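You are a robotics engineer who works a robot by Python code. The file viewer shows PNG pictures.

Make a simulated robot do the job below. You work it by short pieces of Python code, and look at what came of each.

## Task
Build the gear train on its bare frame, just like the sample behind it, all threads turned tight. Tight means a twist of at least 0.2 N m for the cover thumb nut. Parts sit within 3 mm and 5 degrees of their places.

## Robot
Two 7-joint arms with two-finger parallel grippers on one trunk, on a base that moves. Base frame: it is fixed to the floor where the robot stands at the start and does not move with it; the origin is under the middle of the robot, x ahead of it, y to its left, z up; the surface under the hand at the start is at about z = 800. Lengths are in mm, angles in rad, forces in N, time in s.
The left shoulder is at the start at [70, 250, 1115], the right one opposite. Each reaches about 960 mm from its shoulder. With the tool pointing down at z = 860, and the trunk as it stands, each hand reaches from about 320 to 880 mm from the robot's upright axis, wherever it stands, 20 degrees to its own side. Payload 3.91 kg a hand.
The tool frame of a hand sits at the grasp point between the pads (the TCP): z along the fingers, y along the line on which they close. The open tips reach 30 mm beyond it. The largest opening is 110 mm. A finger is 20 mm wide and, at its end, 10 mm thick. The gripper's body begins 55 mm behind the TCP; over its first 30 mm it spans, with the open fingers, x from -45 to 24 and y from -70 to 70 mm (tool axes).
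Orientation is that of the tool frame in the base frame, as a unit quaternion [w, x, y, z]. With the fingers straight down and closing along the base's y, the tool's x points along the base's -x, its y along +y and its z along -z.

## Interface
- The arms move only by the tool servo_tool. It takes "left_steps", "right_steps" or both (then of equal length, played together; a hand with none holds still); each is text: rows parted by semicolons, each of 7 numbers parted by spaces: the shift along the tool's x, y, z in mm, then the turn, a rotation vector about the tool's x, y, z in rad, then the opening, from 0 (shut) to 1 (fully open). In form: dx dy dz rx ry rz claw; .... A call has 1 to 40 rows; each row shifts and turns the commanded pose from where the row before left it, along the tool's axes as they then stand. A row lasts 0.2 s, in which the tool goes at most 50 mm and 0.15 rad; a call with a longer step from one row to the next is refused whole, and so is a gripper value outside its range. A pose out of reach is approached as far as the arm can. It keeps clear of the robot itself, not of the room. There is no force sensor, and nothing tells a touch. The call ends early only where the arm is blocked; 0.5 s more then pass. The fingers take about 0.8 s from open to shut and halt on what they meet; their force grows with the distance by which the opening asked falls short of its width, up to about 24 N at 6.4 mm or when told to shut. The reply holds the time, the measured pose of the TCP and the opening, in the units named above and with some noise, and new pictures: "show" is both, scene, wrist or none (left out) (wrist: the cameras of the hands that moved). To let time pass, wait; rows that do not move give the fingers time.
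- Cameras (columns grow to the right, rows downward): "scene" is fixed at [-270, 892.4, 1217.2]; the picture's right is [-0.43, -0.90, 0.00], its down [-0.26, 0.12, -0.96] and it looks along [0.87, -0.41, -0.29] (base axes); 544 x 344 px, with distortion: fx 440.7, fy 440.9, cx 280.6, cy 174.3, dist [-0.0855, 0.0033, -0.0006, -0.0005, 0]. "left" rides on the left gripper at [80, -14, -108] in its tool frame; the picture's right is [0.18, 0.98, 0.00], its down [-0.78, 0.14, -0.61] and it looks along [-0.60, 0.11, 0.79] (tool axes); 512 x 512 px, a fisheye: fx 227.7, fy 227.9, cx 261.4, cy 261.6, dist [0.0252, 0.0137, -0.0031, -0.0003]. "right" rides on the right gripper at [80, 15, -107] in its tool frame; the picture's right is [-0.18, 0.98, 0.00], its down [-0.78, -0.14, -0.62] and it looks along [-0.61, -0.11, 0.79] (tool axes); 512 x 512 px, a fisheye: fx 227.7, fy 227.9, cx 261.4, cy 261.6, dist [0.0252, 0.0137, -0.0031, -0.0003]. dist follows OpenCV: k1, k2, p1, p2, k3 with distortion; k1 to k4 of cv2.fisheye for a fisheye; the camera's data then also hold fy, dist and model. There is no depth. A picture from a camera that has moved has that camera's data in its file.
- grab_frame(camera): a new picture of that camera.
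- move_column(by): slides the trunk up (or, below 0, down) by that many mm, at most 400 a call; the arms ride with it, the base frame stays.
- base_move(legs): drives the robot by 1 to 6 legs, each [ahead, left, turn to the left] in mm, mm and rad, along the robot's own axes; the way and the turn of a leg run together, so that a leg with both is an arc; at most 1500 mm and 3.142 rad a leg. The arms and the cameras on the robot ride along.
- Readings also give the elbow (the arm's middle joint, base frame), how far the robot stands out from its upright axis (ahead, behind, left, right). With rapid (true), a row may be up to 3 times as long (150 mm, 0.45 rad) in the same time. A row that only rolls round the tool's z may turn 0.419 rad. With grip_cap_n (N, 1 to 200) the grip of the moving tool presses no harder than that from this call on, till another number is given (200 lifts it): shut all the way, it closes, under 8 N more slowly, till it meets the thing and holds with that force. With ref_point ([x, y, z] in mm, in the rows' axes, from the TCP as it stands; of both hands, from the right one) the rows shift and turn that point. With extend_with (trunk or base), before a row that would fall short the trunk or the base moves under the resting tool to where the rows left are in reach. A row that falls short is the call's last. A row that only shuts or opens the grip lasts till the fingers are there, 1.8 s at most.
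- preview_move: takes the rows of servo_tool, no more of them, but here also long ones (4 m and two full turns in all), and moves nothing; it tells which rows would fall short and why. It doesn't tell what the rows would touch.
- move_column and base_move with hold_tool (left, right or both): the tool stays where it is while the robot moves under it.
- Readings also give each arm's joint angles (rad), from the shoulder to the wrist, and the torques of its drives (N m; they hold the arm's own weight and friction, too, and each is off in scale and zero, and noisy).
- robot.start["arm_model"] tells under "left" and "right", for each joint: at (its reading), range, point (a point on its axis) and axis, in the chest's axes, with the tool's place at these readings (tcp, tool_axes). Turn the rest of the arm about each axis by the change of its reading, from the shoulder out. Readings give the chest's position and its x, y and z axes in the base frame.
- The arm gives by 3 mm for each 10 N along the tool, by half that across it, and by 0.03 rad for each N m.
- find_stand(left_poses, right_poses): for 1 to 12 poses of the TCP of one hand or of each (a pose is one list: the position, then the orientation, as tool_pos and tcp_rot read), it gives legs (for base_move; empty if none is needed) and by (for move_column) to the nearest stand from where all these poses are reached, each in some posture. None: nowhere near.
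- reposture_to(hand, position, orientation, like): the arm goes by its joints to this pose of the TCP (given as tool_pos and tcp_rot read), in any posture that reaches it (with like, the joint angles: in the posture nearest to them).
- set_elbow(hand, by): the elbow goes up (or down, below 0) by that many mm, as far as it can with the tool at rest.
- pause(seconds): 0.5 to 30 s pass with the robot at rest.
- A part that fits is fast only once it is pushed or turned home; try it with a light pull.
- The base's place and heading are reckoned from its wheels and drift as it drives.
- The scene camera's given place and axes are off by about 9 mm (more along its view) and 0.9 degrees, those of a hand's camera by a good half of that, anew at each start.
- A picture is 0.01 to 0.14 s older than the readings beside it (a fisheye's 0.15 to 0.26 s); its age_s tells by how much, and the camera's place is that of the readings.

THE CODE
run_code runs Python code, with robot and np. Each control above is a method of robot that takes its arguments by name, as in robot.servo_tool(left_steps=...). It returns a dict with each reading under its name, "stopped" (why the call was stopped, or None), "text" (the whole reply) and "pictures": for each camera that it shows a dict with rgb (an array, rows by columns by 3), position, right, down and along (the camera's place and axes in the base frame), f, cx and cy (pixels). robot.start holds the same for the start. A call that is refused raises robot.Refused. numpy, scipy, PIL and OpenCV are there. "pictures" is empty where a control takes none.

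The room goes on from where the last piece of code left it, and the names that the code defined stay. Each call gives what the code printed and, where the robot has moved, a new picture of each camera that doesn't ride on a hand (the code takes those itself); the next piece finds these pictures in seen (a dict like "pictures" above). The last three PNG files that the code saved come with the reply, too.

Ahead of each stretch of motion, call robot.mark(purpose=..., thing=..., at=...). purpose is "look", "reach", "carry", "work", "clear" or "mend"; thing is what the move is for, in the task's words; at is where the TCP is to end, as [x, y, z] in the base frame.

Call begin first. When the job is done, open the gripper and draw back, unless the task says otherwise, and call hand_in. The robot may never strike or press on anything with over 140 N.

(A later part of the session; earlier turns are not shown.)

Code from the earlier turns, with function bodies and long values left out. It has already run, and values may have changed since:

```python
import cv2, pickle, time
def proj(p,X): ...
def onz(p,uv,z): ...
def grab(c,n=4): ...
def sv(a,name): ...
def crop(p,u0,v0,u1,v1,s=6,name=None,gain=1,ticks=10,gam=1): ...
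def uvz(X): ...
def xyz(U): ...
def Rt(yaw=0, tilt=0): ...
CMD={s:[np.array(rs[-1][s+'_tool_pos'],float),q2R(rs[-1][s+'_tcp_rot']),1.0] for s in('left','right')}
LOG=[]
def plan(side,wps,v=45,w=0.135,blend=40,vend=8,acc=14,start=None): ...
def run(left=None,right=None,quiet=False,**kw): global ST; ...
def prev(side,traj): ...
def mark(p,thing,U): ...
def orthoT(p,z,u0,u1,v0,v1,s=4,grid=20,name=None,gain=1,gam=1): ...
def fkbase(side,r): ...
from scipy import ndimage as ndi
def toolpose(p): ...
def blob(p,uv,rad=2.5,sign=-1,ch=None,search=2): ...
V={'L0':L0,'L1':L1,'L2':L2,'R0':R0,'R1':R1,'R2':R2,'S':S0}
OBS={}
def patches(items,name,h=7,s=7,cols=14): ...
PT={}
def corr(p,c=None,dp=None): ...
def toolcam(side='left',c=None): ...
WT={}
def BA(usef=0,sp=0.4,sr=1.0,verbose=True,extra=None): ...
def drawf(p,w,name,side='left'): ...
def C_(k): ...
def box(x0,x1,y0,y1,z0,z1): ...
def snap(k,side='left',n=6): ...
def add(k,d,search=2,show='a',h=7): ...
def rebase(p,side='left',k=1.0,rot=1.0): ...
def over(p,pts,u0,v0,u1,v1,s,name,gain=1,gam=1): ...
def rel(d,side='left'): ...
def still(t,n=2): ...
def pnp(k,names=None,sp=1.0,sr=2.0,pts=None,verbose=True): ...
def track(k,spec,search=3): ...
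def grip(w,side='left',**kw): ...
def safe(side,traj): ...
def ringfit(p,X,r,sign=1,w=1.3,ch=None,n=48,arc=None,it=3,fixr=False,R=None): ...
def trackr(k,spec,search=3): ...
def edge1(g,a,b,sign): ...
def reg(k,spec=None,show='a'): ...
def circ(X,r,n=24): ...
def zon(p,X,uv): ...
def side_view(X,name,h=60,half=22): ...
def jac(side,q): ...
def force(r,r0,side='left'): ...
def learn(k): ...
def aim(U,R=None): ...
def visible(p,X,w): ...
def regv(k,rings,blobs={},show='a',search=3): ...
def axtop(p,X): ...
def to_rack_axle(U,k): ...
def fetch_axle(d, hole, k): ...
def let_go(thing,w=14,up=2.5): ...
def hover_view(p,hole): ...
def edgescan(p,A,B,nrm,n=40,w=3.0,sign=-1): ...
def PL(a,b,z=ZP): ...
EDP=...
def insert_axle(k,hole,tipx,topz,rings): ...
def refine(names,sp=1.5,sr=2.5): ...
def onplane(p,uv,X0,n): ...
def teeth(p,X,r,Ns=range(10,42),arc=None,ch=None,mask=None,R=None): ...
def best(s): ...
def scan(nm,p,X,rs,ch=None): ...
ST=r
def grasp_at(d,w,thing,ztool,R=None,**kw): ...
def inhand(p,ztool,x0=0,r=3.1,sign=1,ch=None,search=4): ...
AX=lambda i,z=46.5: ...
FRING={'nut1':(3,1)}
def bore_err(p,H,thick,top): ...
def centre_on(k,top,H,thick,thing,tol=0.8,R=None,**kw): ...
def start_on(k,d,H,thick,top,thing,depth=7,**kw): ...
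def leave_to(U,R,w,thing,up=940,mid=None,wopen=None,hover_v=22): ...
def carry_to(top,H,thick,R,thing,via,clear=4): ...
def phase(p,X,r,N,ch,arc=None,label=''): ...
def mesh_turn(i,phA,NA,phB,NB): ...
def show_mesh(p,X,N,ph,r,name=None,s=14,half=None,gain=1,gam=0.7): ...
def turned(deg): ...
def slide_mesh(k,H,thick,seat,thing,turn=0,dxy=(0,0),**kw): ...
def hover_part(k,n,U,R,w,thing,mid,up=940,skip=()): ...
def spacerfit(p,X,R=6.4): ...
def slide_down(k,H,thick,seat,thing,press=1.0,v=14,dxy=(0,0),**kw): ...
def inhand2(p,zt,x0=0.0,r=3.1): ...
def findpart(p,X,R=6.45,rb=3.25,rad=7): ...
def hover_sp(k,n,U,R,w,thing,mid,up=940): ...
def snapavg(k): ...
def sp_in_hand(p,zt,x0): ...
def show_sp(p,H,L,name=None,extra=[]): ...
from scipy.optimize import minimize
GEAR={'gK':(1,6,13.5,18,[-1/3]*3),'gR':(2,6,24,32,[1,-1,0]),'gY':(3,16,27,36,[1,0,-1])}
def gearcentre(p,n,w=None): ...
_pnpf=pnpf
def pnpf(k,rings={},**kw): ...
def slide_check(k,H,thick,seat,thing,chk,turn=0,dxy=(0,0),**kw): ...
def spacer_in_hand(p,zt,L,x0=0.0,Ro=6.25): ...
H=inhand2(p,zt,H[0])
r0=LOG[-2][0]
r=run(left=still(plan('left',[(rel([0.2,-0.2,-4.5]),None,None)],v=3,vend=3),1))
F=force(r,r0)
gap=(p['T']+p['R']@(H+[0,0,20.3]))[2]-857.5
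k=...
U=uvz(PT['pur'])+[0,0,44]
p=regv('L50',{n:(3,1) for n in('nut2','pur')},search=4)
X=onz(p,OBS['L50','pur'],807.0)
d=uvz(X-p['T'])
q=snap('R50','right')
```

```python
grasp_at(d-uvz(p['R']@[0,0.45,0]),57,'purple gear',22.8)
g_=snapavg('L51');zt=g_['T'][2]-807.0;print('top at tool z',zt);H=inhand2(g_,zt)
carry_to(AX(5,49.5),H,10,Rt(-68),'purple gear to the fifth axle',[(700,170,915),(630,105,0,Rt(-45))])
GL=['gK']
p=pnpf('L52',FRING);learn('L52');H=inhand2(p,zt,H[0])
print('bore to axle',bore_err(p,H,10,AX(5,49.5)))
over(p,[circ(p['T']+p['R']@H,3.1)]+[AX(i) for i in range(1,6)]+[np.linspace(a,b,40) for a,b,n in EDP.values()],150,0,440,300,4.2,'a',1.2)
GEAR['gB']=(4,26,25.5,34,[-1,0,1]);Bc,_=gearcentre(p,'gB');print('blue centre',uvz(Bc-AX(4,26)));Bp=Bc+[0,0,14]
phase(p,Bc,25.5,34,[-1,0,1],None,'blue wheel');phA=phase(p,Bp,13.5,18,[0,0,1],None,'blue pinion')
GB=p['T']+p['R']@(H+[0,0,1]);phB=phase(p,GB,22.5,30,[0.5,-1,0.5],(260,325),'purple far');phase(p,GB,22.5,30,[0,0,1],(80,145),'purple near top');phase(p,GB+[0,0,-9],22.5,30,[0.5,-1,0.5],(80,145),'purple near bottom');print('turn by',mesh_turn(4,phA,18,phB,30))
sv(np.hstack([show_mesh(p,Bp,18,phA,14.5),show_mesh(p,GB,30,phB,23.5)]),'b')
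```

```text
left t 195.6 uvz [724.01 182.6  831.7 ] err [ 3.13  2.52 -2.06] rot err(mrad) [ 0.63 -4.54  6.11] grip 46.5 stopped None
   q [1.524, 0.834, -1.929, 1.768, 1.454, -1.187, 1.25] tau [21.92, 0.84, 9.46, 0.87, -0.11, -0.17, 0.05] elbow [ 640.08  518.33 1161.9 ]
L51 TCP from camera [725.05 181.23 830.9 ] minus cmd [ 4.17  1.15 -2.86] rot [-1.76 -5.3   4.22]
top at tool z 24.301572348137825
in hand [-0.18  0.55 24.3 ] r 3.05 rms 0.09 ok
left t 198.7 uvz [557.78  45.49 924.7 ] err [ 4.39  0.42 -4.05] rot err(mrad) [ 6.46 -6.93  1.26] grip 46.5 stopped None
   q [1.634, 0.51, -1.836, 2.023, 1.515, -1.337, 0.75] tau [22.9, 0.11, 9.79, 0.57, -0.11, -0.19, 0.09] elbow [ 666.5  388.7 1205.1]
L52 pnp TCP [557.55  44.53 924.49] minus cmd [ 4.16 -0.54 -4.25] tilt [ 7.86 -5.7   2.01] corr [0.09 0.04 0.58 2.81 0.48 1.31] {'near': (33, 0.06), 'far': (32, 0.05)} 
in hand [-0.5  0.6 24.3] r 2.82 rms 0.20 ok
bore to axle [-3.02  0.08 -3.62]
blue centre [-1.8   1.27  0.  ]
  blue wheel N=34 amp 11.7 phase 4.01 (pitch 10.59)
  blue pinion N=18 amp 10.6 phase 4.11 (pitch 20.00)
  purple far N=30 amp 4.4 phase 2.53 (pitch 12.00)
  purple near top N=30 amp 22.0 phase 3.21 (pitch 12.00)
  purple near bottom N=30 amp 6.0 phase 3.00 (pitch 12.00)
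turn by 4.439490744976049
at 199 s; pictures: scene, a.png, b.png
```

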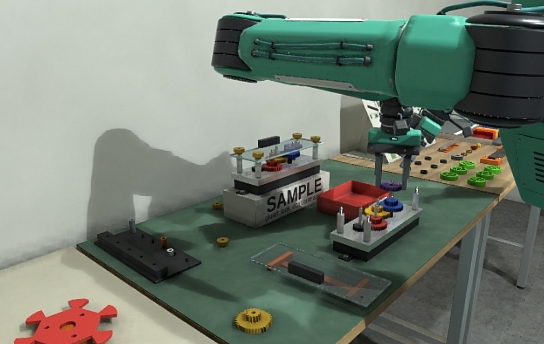

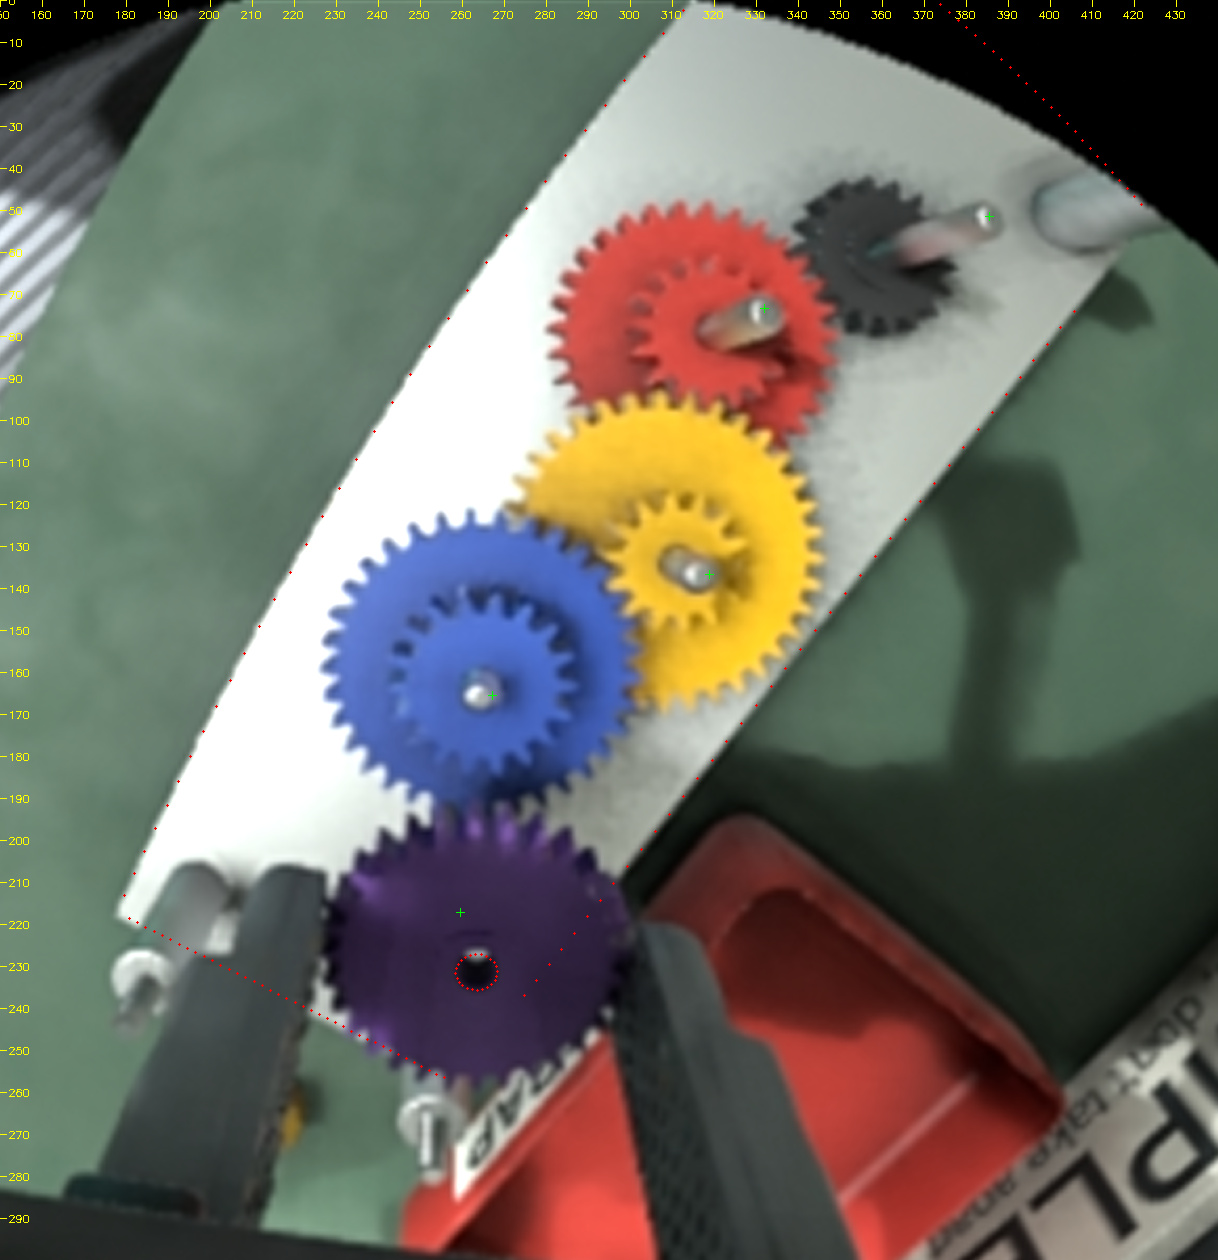

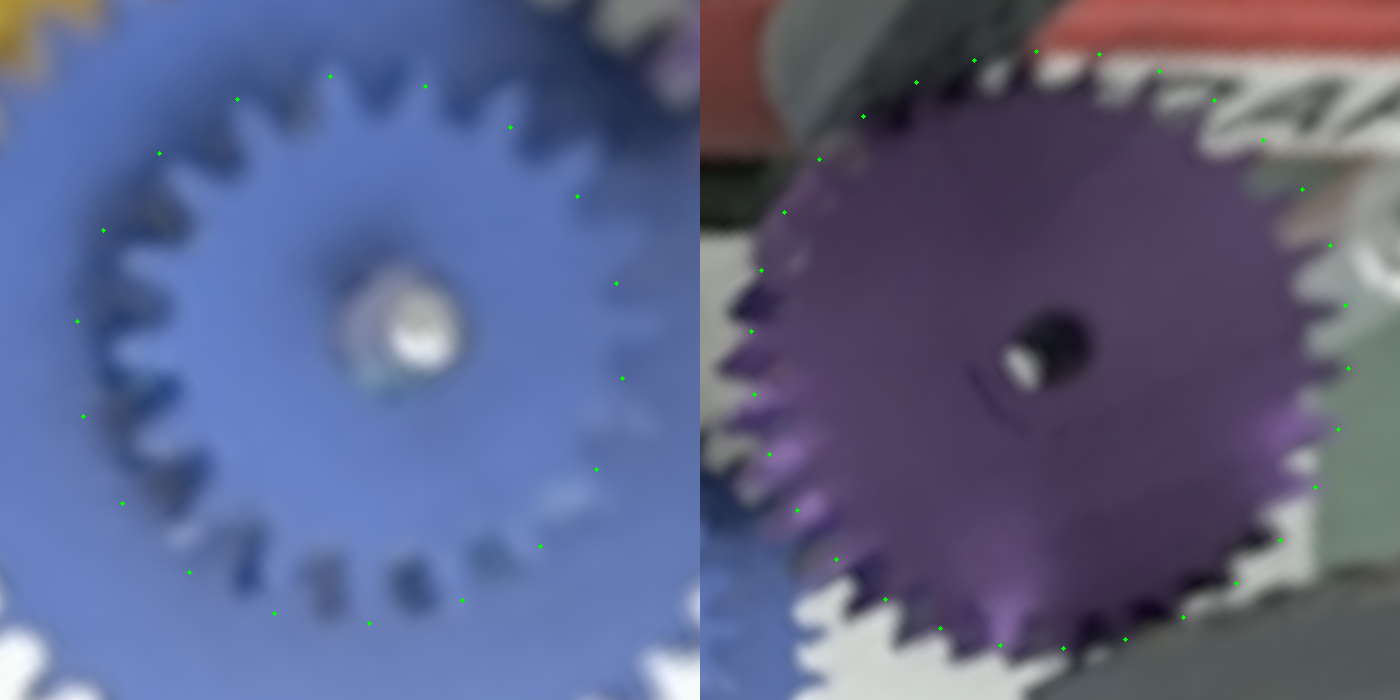

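```python
def gearcentre(p,n,w=None):
    i,z,r,N,ch=GEAR[n];X=AX(i,z);g=p['rgb']@np.array(ch,float)
    a=np.linspace(0,2*np.pi,540,endpoint=False);D=xyz(np.c_[np.cos(a),np.sin(a),0*a]);E=np.exp(1j*N*a)
    def f(x):
        pr=np.mean([ndi.map_coordinates(g,proj(p,X+[x[0],x[1],0]+(r+dr)*D)[:,::-1].T,order=1,mode='nearest') for dr in(-0.5,0,0.5)],0)
        pr=pr-ndi.gaussian_filter1d(pr,540/N/1.5,mode='wrap');pr=np.tanh(pr/12);return -abs((pr*E).mean())
    x0=min(([a_,b_] for a_ in np.arange(-2,2.1,0.5) for b_ in np.arange(-2,2.1,0.5)),key=f);x0=np.array(x0)
    s=minimize(f,x0,method='Nelder-Mead',options=dict(initial_simplex=x0+np.array([[0,0],[0.3,0],[0,0.3]]),xatol=0.02,fatol=1e-4))
    return X+[s.x[0],s.x[1],0],-s.fun
for n in GEAR: X,a=gearcentre(p,n);print(n,uvz(X-AX(*GEAR[n][:2])),round(a,2))
for n in('gK','gR'): OBS['L52',n]=proj(p,gearcentre(p,n)[0]);WT['L52',n]=0.35
p=_pnpf('L52',FRING)
Bc,a=gearcentre(p,'gB');print('blue',uvz(Bc-AX(4,26)),a);Bp=Bc+[0,0,14]
phase(p,Bc,25.5,34,[-1,0,1],None,'blue wheel');phA=phase(p,Bp,13.5,18,[0,0,1],None,'blue pinion')
def yawof(p): x=uvz(p['R'][:,0]);return np.degrees(np.arctan2(-x[1],-x[0]))
G=g_['T']+g_['R']@np.array([-0.18,0.55,24.3+1]);az=yawof(g_)
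for arc in((az-40,az+40),(az+140,az+220)):
    ph=phase(g_,G+[0,0,0 if arc[0]<90 else -4],22.5,30,[0.5,-1,0.5],arc,'purple at the grip');print('   now',(ph+yawof(p)-az)%12)
ph0=phase(C_('L50'),PT['pur']+[0,0,-3],22.5,30,[0.5,-1,0.5],None,'purple on the table');print((ph0+yawof(p)-az)%12)
sv(np.hstack([show_mesh(p,Bp,18,phA,14.5),show_mesh(g_,G,30,ph,23.5)]),'b')
print('bore to axle',bore_err(p,H,10,AX(5,49.5)))
```

```text
gK [-1.85  0.76  0.  ] 0.21
gR [ 0.29 -0.45  0.  ] 0.39
gY [-0.25 -0.9   0.  ] 0.41
gB [-0.8  -1.25  0.  ] 0.46
L52 pnp TCP [557.56  45.   924.45] minus cmd [ 4.16 -0.07 -4.3 ] tilt [ 8.01 -5.84  1.9 ] corr [-0.1   0.47  0.53  3.01  0.42  1.2 ] {'near': (34, 0.09), 'far': (32, 0.07)} {'gK': [0.7, 2.6], 'gR': [-0.6, -0.1]}
blue [-0.81 -0.75  0.  ] 0.45718431627508044
  blue wheel N=34 amp 21.8 phase -1.07 (pitch 10.59)
  blue pinion N=18 amp 23.6 phase -6.05 (pitch 20.00)
  purple at the grip N=30 amp 6.8 phase 2.74 (pitch 12.00)
   now 2.6637498090122165
  purple at the grip N=30 amp 6.3 phase 3.55 (pitch 12.00)
   now 3.4782651542572296
  purple on the table N=30 amp 5.5 phase 2.90 (pitch 12.00)
2.8297840906650293
bore to axle [-3.03 -0.4  -3.57]
at 199 s; pictures: b.png
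```

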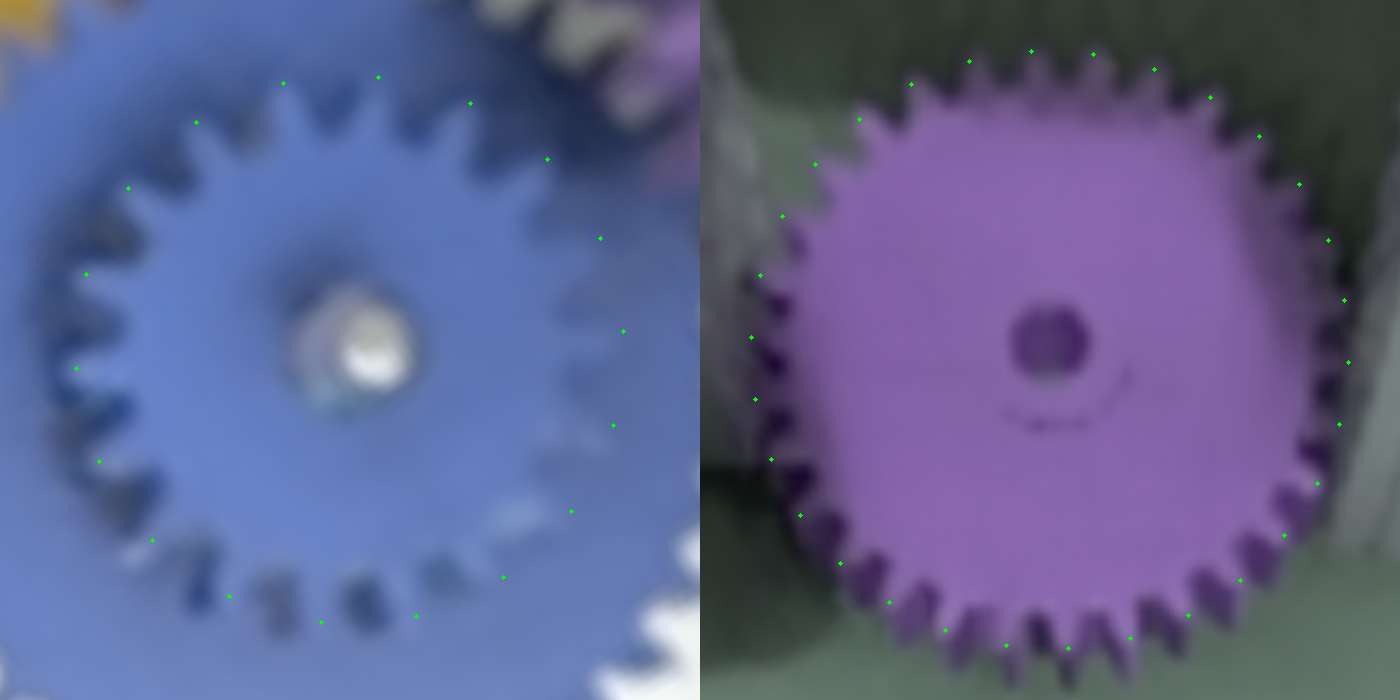

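```python
t=mesh_turn(4,phA,18,3.0,30);print(t)
PT['gY']=AX(3,16)+xyz([-0.25,-0.3,0]);GL=['gR','gY'];H=np.array([-0.25,0.55,24.3])
k,d=centre_on('L52',AX(5,49.5),H,10,'purple gear over the fifth axle',R=turned(t),tol=1.3)
k=start_on(k,d,H,10,AX(5,49.5),'purple gear onto the fifth axle',depth=6);p=C_(k)
Bc,a=gearcentre(p,'gB');phA=phase(p,Bc+[0,0,14],13.5,18,[0,0,1],None,'blue pinion');print('turn',mesh_turn(4,phA,18,3.0+yawof(p)-yawof(C_('L52')),30))
over(p,[circ(p['T']+p['R']@H,3.1)]+[AX(i) for i in range(1,6)],200,130,330,270,6,'a',1.5);
q=snap('R53','right');crop(q,400,150,490,240,9,name='c');
```

```text
-1.9283309152978418
bore to top [-2.89 -0.61 -3.57]
L52c pnp TCP [553.58  45.11 922.38] minus cmd [ 3.07  0.65 -4.3 ] tilt [10.47 -6.75  4.86] corr [-0.41  0.08  0.1   6.07  0.1   0.5 ] {'near': (34, 0.1), 'far': (33, 0.05), 'right': (4, 0.16)} {'gR': [-0.7, 0.2], 'gY': [-0.0, 0.0]}
bore to top [ 1.06 -0.79 -1.51]
L52cc pnp TCP [553.67  45.07 922.38] minus cmd [ 2.1   1.4  -4.29] tilt [10.92 -6.77  5.38] corr [-0.42  0.07  0.09  6.48  0.23  0.84] {'near': (34, 0.09), 'far': (33, 0.09), 'right': (4, 0.13)} {'gR': [-0.6, 0.2], 'gY': [-0.0, 0.0]}
bore to top [ 0.97 -0.77 -1.5 ]
L52ccs pnp TCP [555.5   44.35 914.47] minus cmd [ 2.96  1.46 -4.69] tilt [10.4  -6.7   5.21] corr [-0.12  0.19  0.56  4.02  0.46  2.41] {'near': (33, 0.09), 'far': (32, 0.05), 'right': (7, 0.2)} {'gR': [-0.7, 0.1], 'gY': [0.0, 0.0]}
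force [-0.01 -0.11  0.27] bore to top [-0.86 -0.03  6.4 ]
  blue pinion N=18 amp 27.7 phase -6.30 (pitch 20.00)
turn -0.0418556991444774
R53 TCP from camera [ 602.52 -129.34  937.2 ] minus cmd [2.52 0.66 2.2 ] rot [0.18 2.42 3.75]
at 202 s; pictures: scene, a.png, c.png
```

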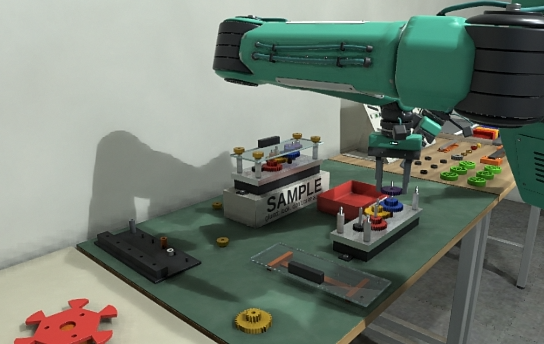

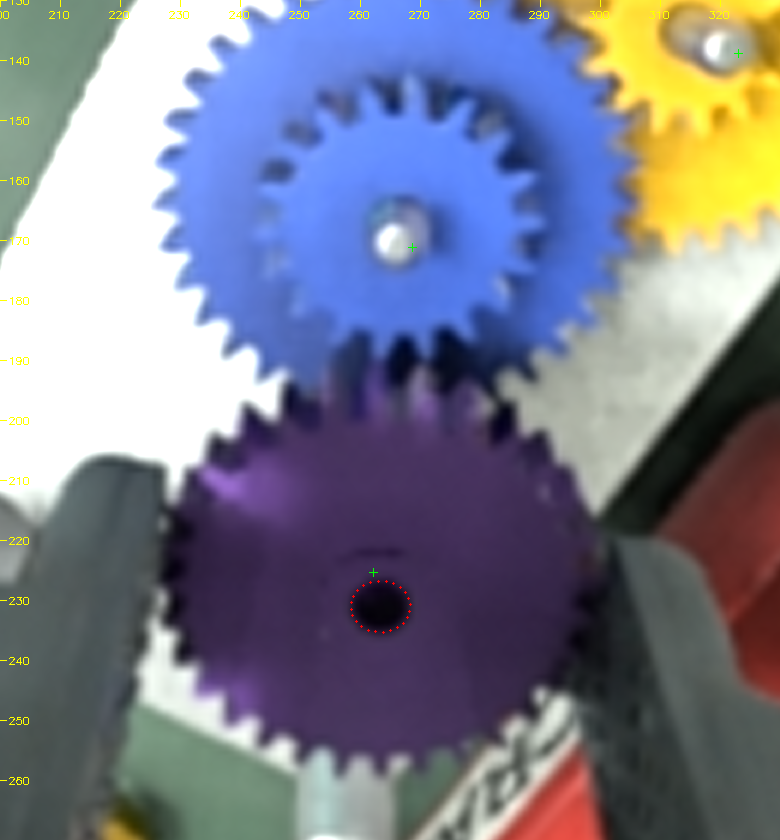

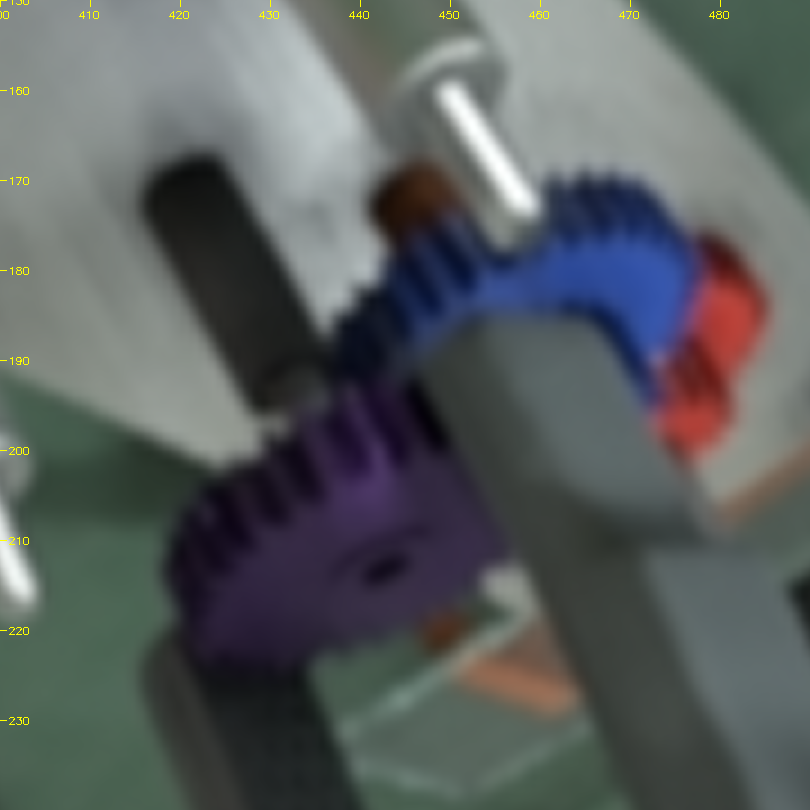

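```python
import inspect
k=slide_check(k,H,10,868,'purple gear down into mesh',6,dxy=(-0.6,0))
print(k)
sv(V[k]['rgb'],'a') if False else None
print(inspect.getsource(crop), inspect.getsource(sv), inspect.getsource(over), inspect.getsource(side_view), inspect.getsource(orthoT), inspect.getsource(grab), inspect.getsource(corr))
```

```text
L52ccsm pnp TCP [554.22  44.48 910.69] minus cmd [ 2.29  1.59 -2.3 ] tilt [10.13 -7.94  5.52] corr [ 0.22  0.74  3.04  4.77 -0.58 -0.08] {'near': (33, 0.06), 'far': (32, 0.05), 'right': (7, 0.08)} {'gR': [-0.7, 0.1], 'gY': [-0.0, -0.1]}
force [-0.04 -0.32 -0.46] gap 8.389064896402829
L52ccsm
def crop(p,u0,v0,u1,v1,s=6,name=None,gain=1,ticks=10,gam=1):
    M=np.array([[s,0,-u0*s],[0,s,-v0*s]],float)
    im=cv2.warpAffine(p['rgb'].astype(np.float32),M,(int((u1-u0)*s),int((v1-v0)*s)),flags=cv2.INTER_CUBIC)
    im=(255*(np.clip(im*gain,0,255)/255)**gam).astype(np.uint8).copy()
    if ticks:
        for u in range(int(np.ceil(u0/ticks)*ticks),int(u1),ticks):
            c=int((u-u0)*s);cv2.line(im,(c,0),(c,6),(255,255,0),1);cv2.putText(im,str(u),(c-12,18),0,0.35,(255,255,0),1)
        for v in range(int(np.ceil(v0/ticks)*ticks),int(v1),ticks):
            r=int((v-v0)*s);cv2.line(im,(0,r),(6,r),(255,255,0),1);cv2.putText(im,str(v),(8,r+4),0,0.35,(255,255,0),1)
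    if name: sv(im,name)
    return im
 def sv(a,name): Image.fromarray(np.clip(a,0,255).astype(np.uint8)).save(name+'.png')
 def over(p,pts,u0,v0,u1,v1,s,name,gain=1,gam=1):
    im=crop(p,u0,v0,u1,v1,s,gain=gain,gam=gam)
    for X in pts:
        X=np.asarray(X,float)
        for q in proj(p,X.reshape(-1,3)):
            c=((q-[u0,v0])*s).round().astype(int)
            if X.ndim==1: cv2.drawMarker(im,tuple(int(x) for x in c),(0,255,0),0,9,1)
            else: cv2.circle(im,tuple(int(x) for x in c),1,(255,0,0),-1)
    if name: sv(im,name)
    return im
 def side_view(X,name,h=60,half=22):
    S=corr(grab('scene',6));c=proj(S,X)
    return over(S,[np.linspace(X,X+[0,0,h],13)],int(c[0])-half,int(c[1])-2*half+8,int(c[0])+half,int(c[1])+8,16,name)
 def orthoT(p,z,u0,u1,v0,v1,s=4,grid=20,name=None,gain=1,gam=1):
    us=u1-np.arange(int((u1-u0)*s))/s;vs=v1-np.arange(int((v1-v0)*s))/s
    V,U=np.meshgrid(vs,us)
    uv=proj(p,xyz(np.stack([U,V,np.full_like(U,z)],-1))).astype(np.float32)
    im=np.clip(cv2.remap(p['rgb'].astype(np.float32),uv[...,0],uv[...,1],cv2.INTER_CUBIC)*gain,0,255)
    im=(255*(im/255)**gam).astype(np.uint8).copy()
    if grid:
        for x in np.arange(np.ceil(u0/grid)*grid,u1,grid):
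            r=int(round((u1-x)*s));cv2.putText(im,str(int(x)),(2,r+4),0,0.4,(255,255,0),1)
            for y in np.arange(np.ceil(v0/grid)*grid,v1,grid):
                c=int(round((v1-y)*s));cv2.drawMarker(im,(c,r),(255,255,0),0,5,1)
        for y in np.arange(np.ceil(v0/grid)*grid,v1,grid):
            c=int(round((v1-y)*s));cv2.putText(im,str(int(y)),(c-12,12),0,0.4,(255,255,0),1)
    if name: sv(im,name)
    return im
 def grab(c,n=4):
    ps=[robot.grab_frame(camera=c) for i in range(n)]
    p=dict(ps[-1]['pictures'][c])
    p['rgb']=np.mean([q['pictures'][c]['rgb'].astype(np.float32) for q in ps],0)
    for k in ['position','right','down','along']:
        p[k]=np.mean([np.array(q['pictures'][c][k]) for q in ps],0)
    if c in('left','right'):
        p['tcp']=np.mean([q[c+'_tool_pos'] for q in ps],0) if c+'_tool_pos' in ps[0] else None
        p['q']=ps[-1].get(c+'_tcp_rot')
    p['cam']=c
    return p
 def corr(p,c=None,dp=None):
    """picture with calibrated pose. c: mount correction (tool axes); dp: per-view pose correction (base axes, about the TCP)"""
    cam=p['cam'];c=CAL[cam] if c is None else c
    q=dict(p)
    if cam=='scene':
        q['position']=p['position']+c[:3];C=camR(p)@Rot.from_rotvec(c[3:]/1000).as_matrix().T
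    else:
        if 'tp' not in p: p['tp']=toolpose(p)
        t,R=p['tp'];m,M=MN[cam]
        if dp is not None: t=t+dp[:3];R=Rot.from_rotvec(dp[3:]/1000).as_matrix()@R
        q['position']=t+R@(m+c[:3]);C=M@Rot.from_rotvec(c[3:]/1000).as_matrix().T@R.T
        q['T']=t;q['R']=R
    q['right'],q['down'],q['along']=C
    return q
at 202 s; pictures: scene
```

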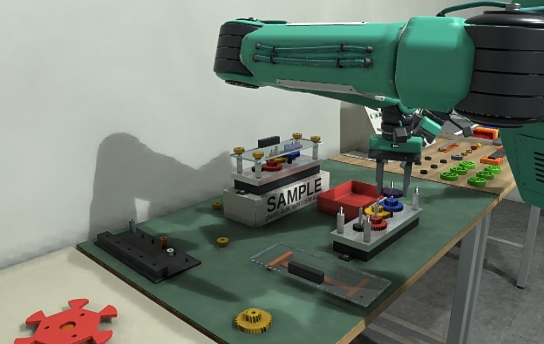

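```python
q=grab('right',6);crop(q,400,150,490,240,10,'a')
p=C_(k);crop(p,150,130,380,360,4,'b')
print(uvz(ST['left_tool_pos']),uvz(CMD['left'][0]))
print(uvz(corr(V[k])['T']))
```

```text
[555.55  44.2  909.2 ] [551.94  42.9  912.99]
[553.72  43.9  907.65]
at 202 s; pictures: a.png, b.png
```

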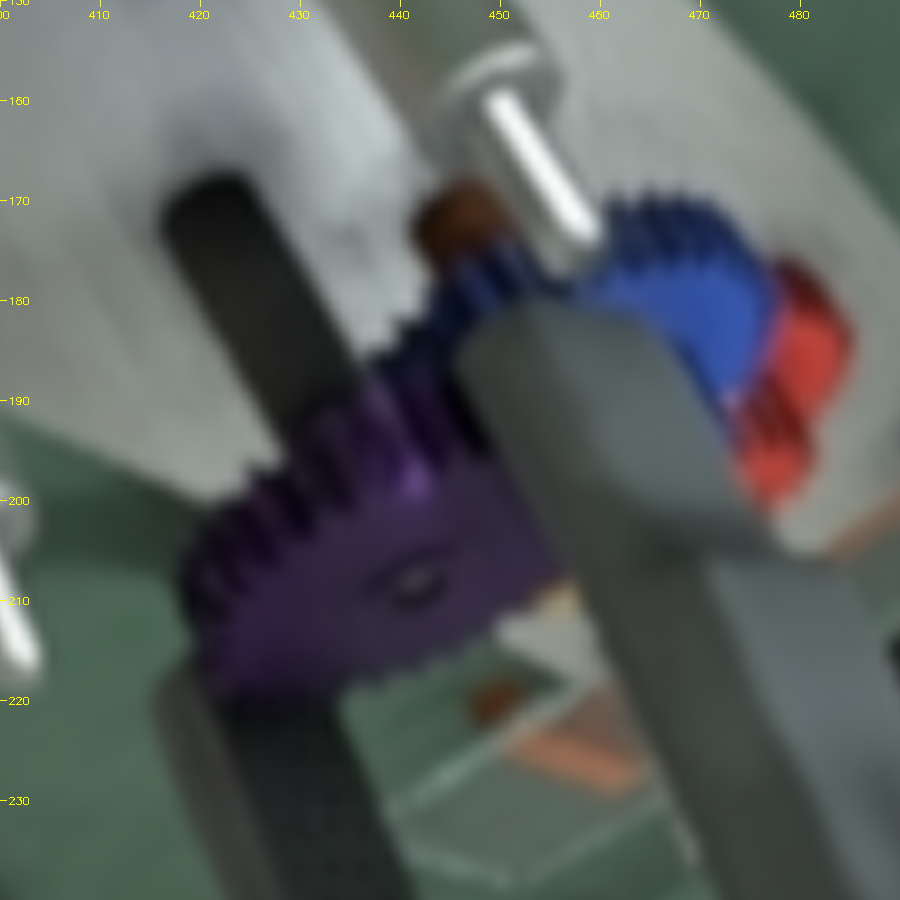

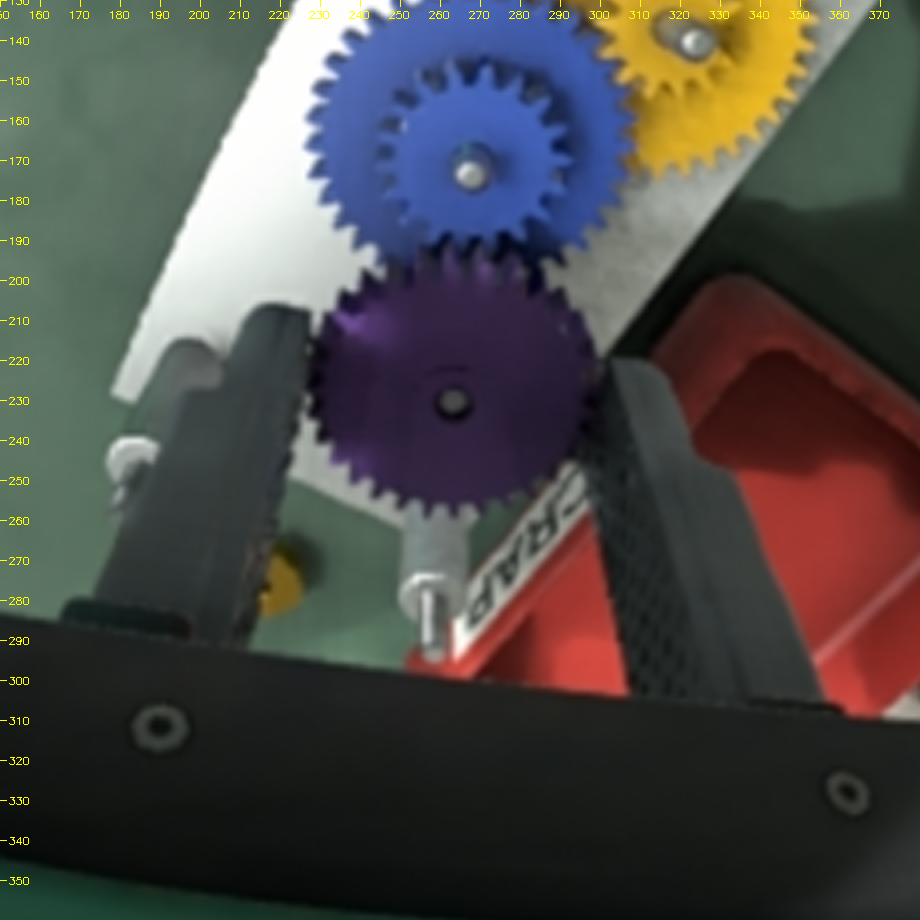

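```python
k=slide_down(k,H,10,868,'purple gear down into mesh',press=0.3,v=7)
q=grab('right',6);crop(q,400,150,490,240,10,'a')
p=C_(k);crop(p,150,130,380,360,4,'b')
print(uvz(ST['left_tool_pos']),uvz(CMD['left'][0]))
```

```text
L52ccsmd pnp TCP [553.47  43.55 900.4 ] minus cmd [ 1.54  0.65 -3.9 ] tilt [11.04 -7.36  4.95] corr [-0.73  0.13  0.05  6.95 -0.83  2.18] {'near': (32, 0.08), 'far': (31, 0.06), 'right': (7, 0.15)} {'gR': [-0.7, 0.1], 'gY': [-0.1, -0.3]}
force [-0.53  0.89 -0.93] underside above seat -1.8948908596227056 grip 46.5
[554.95  46.01 901.8 ] [551.94  42.9  904.3 ]
at 203 s; pictures: scene, a.png, b.png
```

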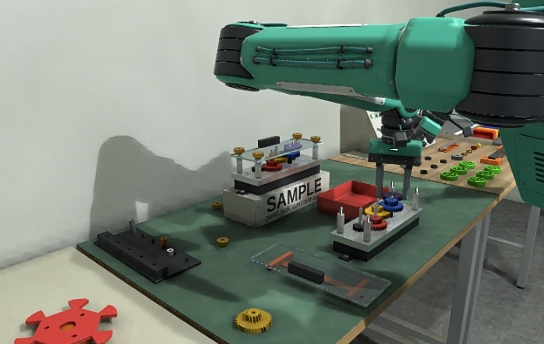

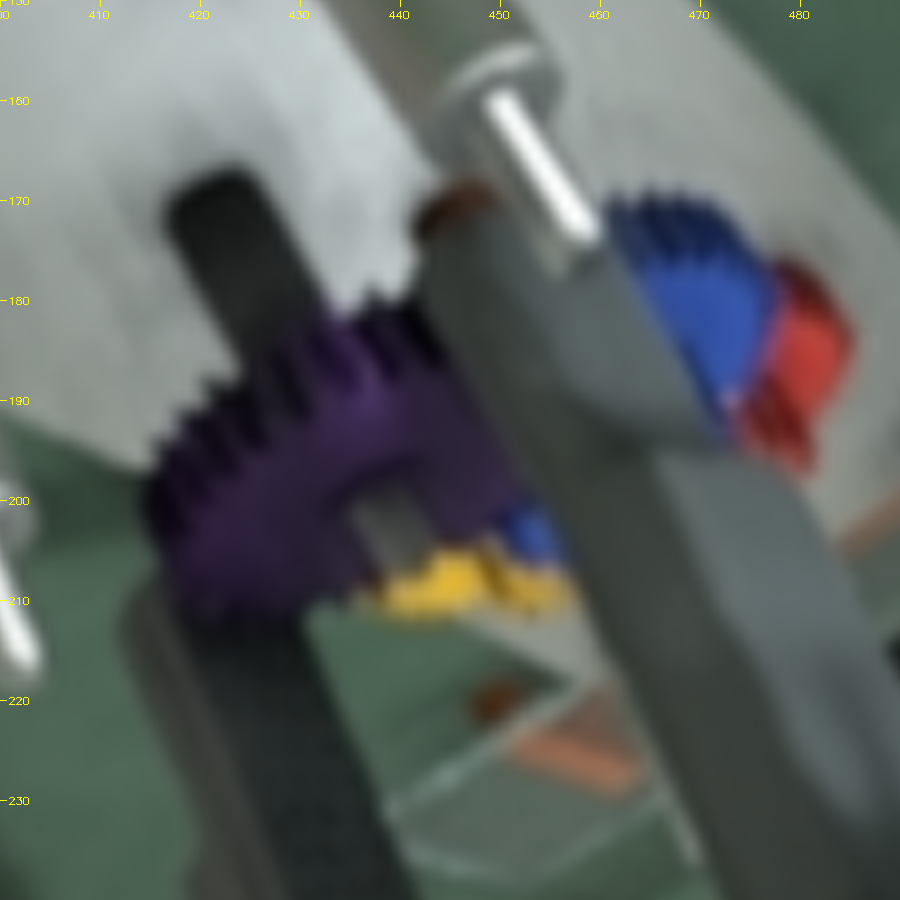

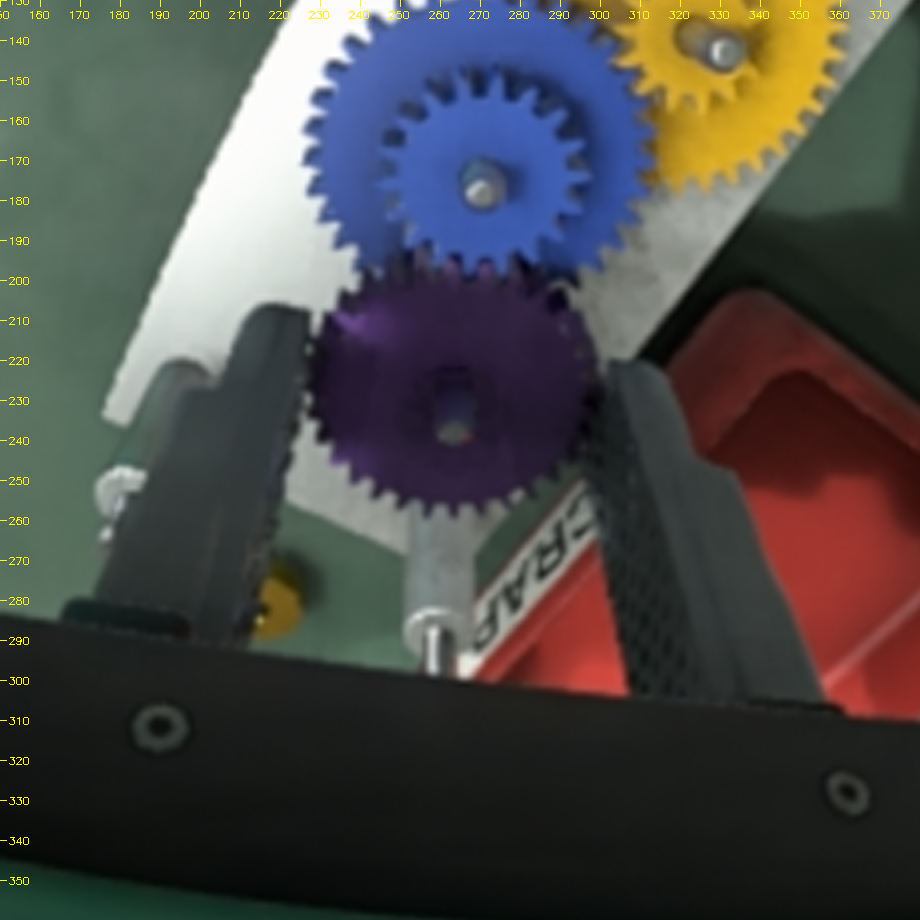

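```python
for n in PT: print(n,np.round(uvz(PT[n]),1))
for kk in V:
    if kk.startswith('L') and 'cmd' in V[kk]:
        p=corr(V[kk]);print(kk,np.round(uvz(p['T']),1),round(yawof(p),1), round(V[kk]['cmd'][2]*110,1))
```

```text
blk [460.  195.9 806.8]
blu [740.  273.8 817. ]
h1 [555.7 180.3 836.8]
h2 [539.3 146.2 836.8]
h3 [555.7 110.3 836.9]
h4 [540.1  77.6 837. ]
h5 [555.2  44.5 837.1]
nut1 [560.3 -74.3 811.2]
nut2 [775.7 360.7 811.3]
nut3 [946.  224.5 811.3]
or1 [767.7 479.  822.8]
or2 [854.8 451.3 822.7]
pur [723.9 182.9 807. ]
sFL [868.  216.4 967.3]
sFR [866.4  -1.6 967.3]
sNL [806.1 216.6 967.1]
sNR [804.2  -1.  967.4]
yel2 [540.8 512.2 816.6]
ax1 [777.7 524.1 863.9]
ax2 [822.4 523.6 864.7]
ax3 [868.6 523.3 863.8]
ax5 [956.6 521.8 864.5]
wh1 [816.6 463.5 812. ]
st1 [690.7 722.7 816.3]
st2 [731.6 690.8 815.9]
st3 [739.4 742.4 816. ]
gr1 [928.2 455.9 834.1]
wh2 [841.2 496.3 812. ]
rh1 [778.7 523.8 819.1]
ax4 [912.4 522.6 864.5]
gr2 [967.9 454.7 834.2]
rh2 [823.7 522.5 819.1]
yel1 [938.5 321.7 817. ]
red0 [850.1 356.8 816.8]
or1_0 [765.3 478.4 822.8]
or2_0 [853.2 451.1 822.7]
wh1_0 [815.3 462.6 812. ]
wh2_0 [841.2 495.5 812. ]
gr1_0 [925.8 457.2 834.1]
gr2_0 [965.6 456.8 834.2]
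rh1_0 [778.2 524.2 819.1]
rh2_0 [823.1 523.3 819.1]
red [924.4 400.7 817. ]
rh3 [868.7 521.1 819.1]
rh4 [913.8 519.9 819.1]
rh5 [958.7 518.6 819.1]
gK [555.5 180.3 842.8]
gR [539.2 146.  842.8]
gY [555.4 110.  852.9]
L3 [773.  519.5 922.1] -0.2 30.0
L4 [778.1 520.7 877.5] 0.4 18.0
L4b [778.1 520.7 877.5] 0.4 18.0
L5 [778.5 524.  879.6] 0.4 13.0
L6 [559.6 180.2 927.1] 0.3 0.0
L7 [553.4 180.  917. ] 0.3 0.0
L8 [554.2 180.1 905.4] 0.3 0.0
L9 [555.1 179.8 899.7] 0.3 0.0
L10 [553.5 178.9 896.5] 0.4 0.0
L11 [553.8 179.6 900.6] 0.3 0.0
L12 [554.9 179.6 923.1] 0.3 16.0
L13 [825.4 526.9 905.5] -0.3 22.0
L13g [823.1 524.4 877.2] -0.1 0.0
L14 [539.1 147.  915.9] -0.2 0.0
L14i [539.2 144.5 897.1] -0.2 0.0
L15 [867.  524.4 904.4] 0.1 22.0
L15g [867.4 525.  877.9] 0.2 0.0
L16 [554.2 110.8 918.6] -0.2 0.0
L16i [554.4 110.8 897.6] -0.2 0.0
L17 [913.  527.  905.9] 0.0 22.0
L17g [912.  524.1 878.7] 0.1 0.0
L18 [541.2  78.1 917.4] 0.1 0.0
L18i [540.3  77.3 898.5] 0.0 0.0
L19 [959.1 523.1 904.7] -0.1 22.0
L19g [954.2 520.9 879.7] -0.1 0.0
L20 [555.   44.9 918.4] -0.0 0.0
L20i [552.7  46.1 900.7] -0.1 0.0
L21 [554.1  46.1 909.1] -0.1 0.0
L22 [551.8  45.1 902.6] -0.1 0.0
L23 [550.5  44.  887.1] -0.1 0.0
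L24 [460.9 198.4 848.6] 9.6 42.0
L25 [458.8 196.6 828.5] 9.7 0.0
L26 [553.4 180.9 924.6] -0.1 0.0
L26c [554.  179.2 921.2] -0.0 0.0
L26cs [554.8 178.8 911.1] -0.2 0.0
L26csd [554.6 179.4 870.1] -0.1 0.0
L27 [850.7 359.2 860.8] -90.0 40.0
L28 [923.7 400.2 860.3] -90.0 40.0
L29 [923.6 399.4 839.3] -89.9 0.0
L30 [538.9 146.6 933.1] -89.9 0.0
L30c [539.  145.3 927. ] -89.9 0.0
L30cs [538.3 147.  919.6] -90.0 0.0
L30csm [538.4 144.7 883. ] -89.5 0.0
L30csmd [538.1 145.8 878.7] -89.4 0.0
L31 [841.  496.2 856.1] -90.2 24.0
L32 [839.7 493.4 835.3] -90.2 0.0
L33 [563.5  99.9 923.6] -65.1 0.0
L33c [556.9 108.1 922.1] -65.2 0.0
L33cc [555.4 107.5 920.6] -65.3 0.0
L33ccs [554.1 109.3 913.2] -65.1 0.0
L33ccsd [554.5 107.7 870.8] -65.2 0.0
L34 [937.1 321.5 859.5] -90.0 36.0
L35 [939.1 319.7 840. ] -89.9 0.0
L36 [554.1 108.4 931.5] -90.0 0.0
L36c [556.2 109.2 931.4] -94.0 0.0
L36cc [554.9 109.8 929.3] -94.0 0.0
L36ccc [554.3 108.9 930. ] -93.9 0.0
L36cccs [555.  107.5 921.8] -93.9 0.0
L36cccsm [553.2 107.7 896.2] -94.4 0.0
L36cccsmd [554.6 108.3 887.9] -94.4 0.0
L37 [767.7 473.9 865.9] -89.8 24.0
L38 [765.  472.6 840.6] -89.9 0.0
L39 [539.6  73.5 927.6] -115.2 0.0
L39c [537.8  74.5 927.4] -115.2 0.0
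L39cc [535.8  73.  926.9] -115.2 0.0
L39ccs [536.1  72.  916.9] -115.3 0.0
L39ccsm [538.1  70.7 892.6] -115.1 0.0
L39ccsmd [536.9  72.  873.4] -115.2 0.0
L40 [925.7 454.3 876.4] -89.9 24.0
L41 [929.3 452.6 849.3] -89.8 0.0
L42 [555.6  43.4 935. ] -65.0 0.0
L42c [556.9  40.9 932.2] -65.0 0.0
L42cs [557.   42.8 925.7] -65.1 0.0
L42csd [556.5  41.8 883.3] -65.2 0.0
L45 [737.5 274.6 859.3] -69.9 42.0
L46 [740.6 270.4 839.4] -70.0 0.0
L47 [539.7  76.3 933.7] -90.0 0.0
L47c [540.6  74.7 929.6] -86.4 0.0
L47cs [539.5  74.  920.2] -86.4 0.0
L47csm [537.9  74.4 905.6] -86.0 0.0
L49 [538.2  74.  902.2] -85.9 0.0
L49d [538.5  73.7 898.8] -85.9 0.0
L50 [725.7 184.6 848.8] -7.8 62.0
L51 [725.  181.2 830.9] -7.9 0.0
L52 [557.5  44.5 923.9] -68.1 0.0
L52c [553.9  44.9 922.3] -69.8 0.0
L52cc [554.   44.8 922.3] -69.8 0.0
L52ccs [555.5  44.1 913.9] -69.9 0.0
L52ccsm [553.7  43.9 907.7] -69.7 0.0
L52ccsmd [554.1  43.1 900.3] -69.9 0.0
at 203 s; pictures: none, as the robot has not moved
```

```python
let_go('purple gear',w=55)
p,X,d=hover_sp('L54','gr2',(968,453,874),Rt(-90),24,'grey spacer',mid=[((715,315,945),Rt(-85),30)])
```

```text
left t 208.6 uvz [968.26 454.27 874.1 ] err [ 2.7   3.36 -0.61] rot err(mrad) [ 1.07 -5.95  5.4 ] grip 24.6 stopped None
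   q [1.518, 0.942, -1.868, 0.885, 1.765, -1.285, -1.218] tau [24.38, 1.49, 7.45, -1.96, -0.19, -0.14, 0.09] elbow [ 624.26  558.62 1166.3 ]
L54 TCP from camera [966.95 452.68 873.39] minus cmd [ 1.38  1.77 -1.32] rot [ 0.39 -5.67  5.13]
rim match [968.68 455.85 834.17] bore fit [968.52 455.82 834.17] r 3.18 rms 0.14
gr2 [968.52 455.82 834.17] rel [  0.91   2.34 -39.58] moved [0.6  1.16 0.  ]
at 209 s; pictures: scene, b.png
```

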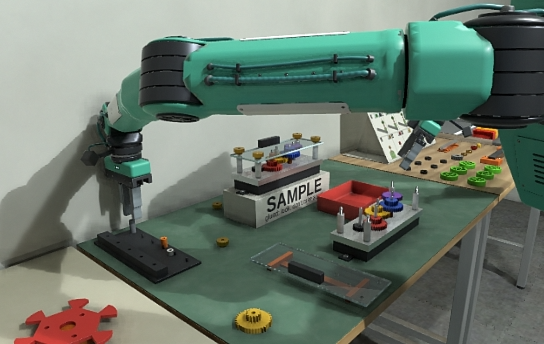

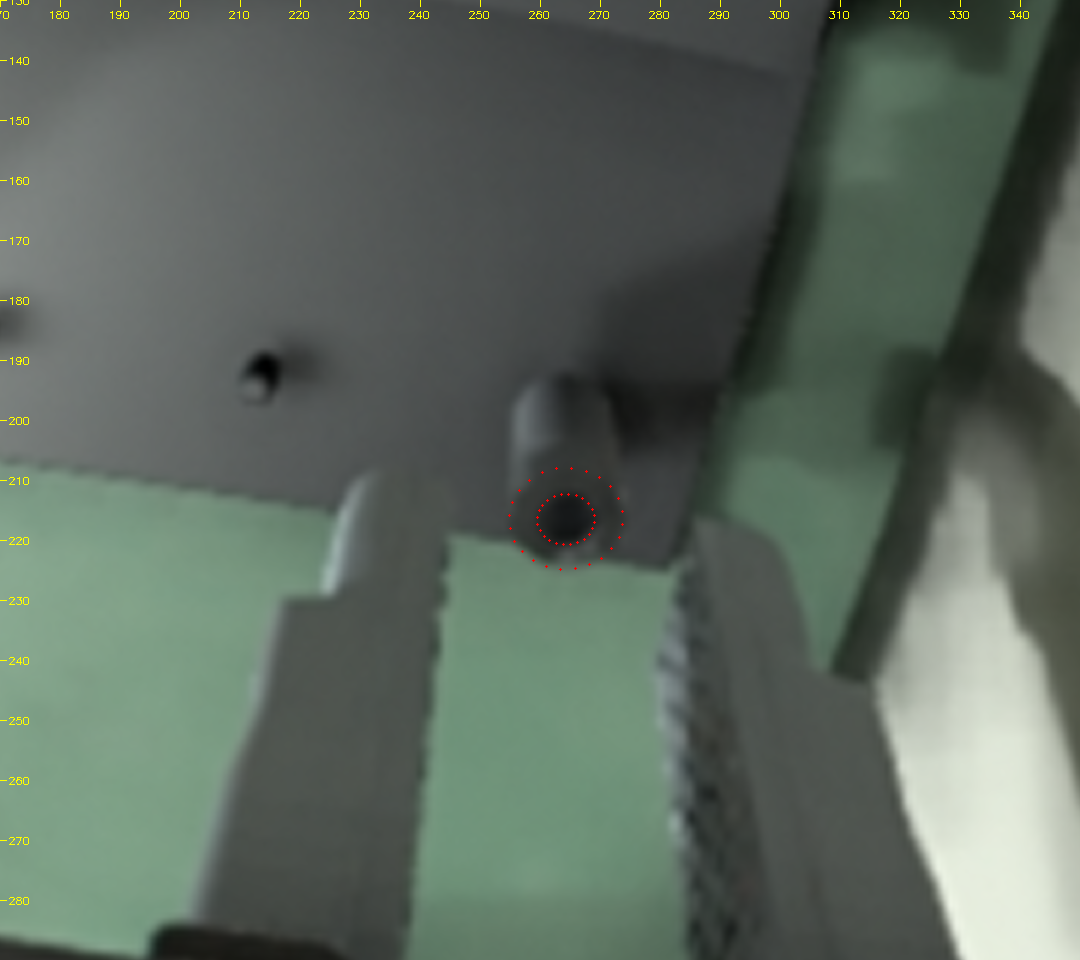

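```python
sv(cv2.resize(V['L54']['rgb'],None,fx=2,fy=2,interpolation=cv2.INTER_CUBIC),'a')
r=grasp_at(d-uvz(p['R']@[0,0.45,0]),19,'grey spacer',15.5)
p=snapavg('L55');zt=p['T'][2]-834.17;print(zt)
H=spacer_in_hand(p,zt,31.0);print(H)
Xt=p['T']+p['R']@H
over(p,[circ(Xt,6.25),circ(Xt,3.25),circ(p['T']+p['R']@(H+[0,0,31]),6.25)],210,170,320,280,9,'b',1.5);
```

```text
left t 210.7 uvz [969.56 455.66 849.7 ] err [ 3.53  2.4  -0.93] rot err(mrad) [ 2.15 -7.63  5.4 ] grip 11.8 stopped None
   q [1.471, 0.925, -1.855, 0.853, 1.765, -1.253, -1.232] tau [22.91, 1.29, 6.99, -2.37, -0.08, -0.25, 0.05] elbow [ 620.14  552.7  1153.2 ]
L55 TCP from camera [967.77 454.5  848.66] minus cmd [ 1.74  1.25 -1.98] rot [ 3.41 -6.27  4.69]
15.00779855067276
x from top far rim 1.82, from bottom near rim 0.03
[ 0.93  0.45 15.01]
at 211 s; pictures: scene, a.png, b.png
```

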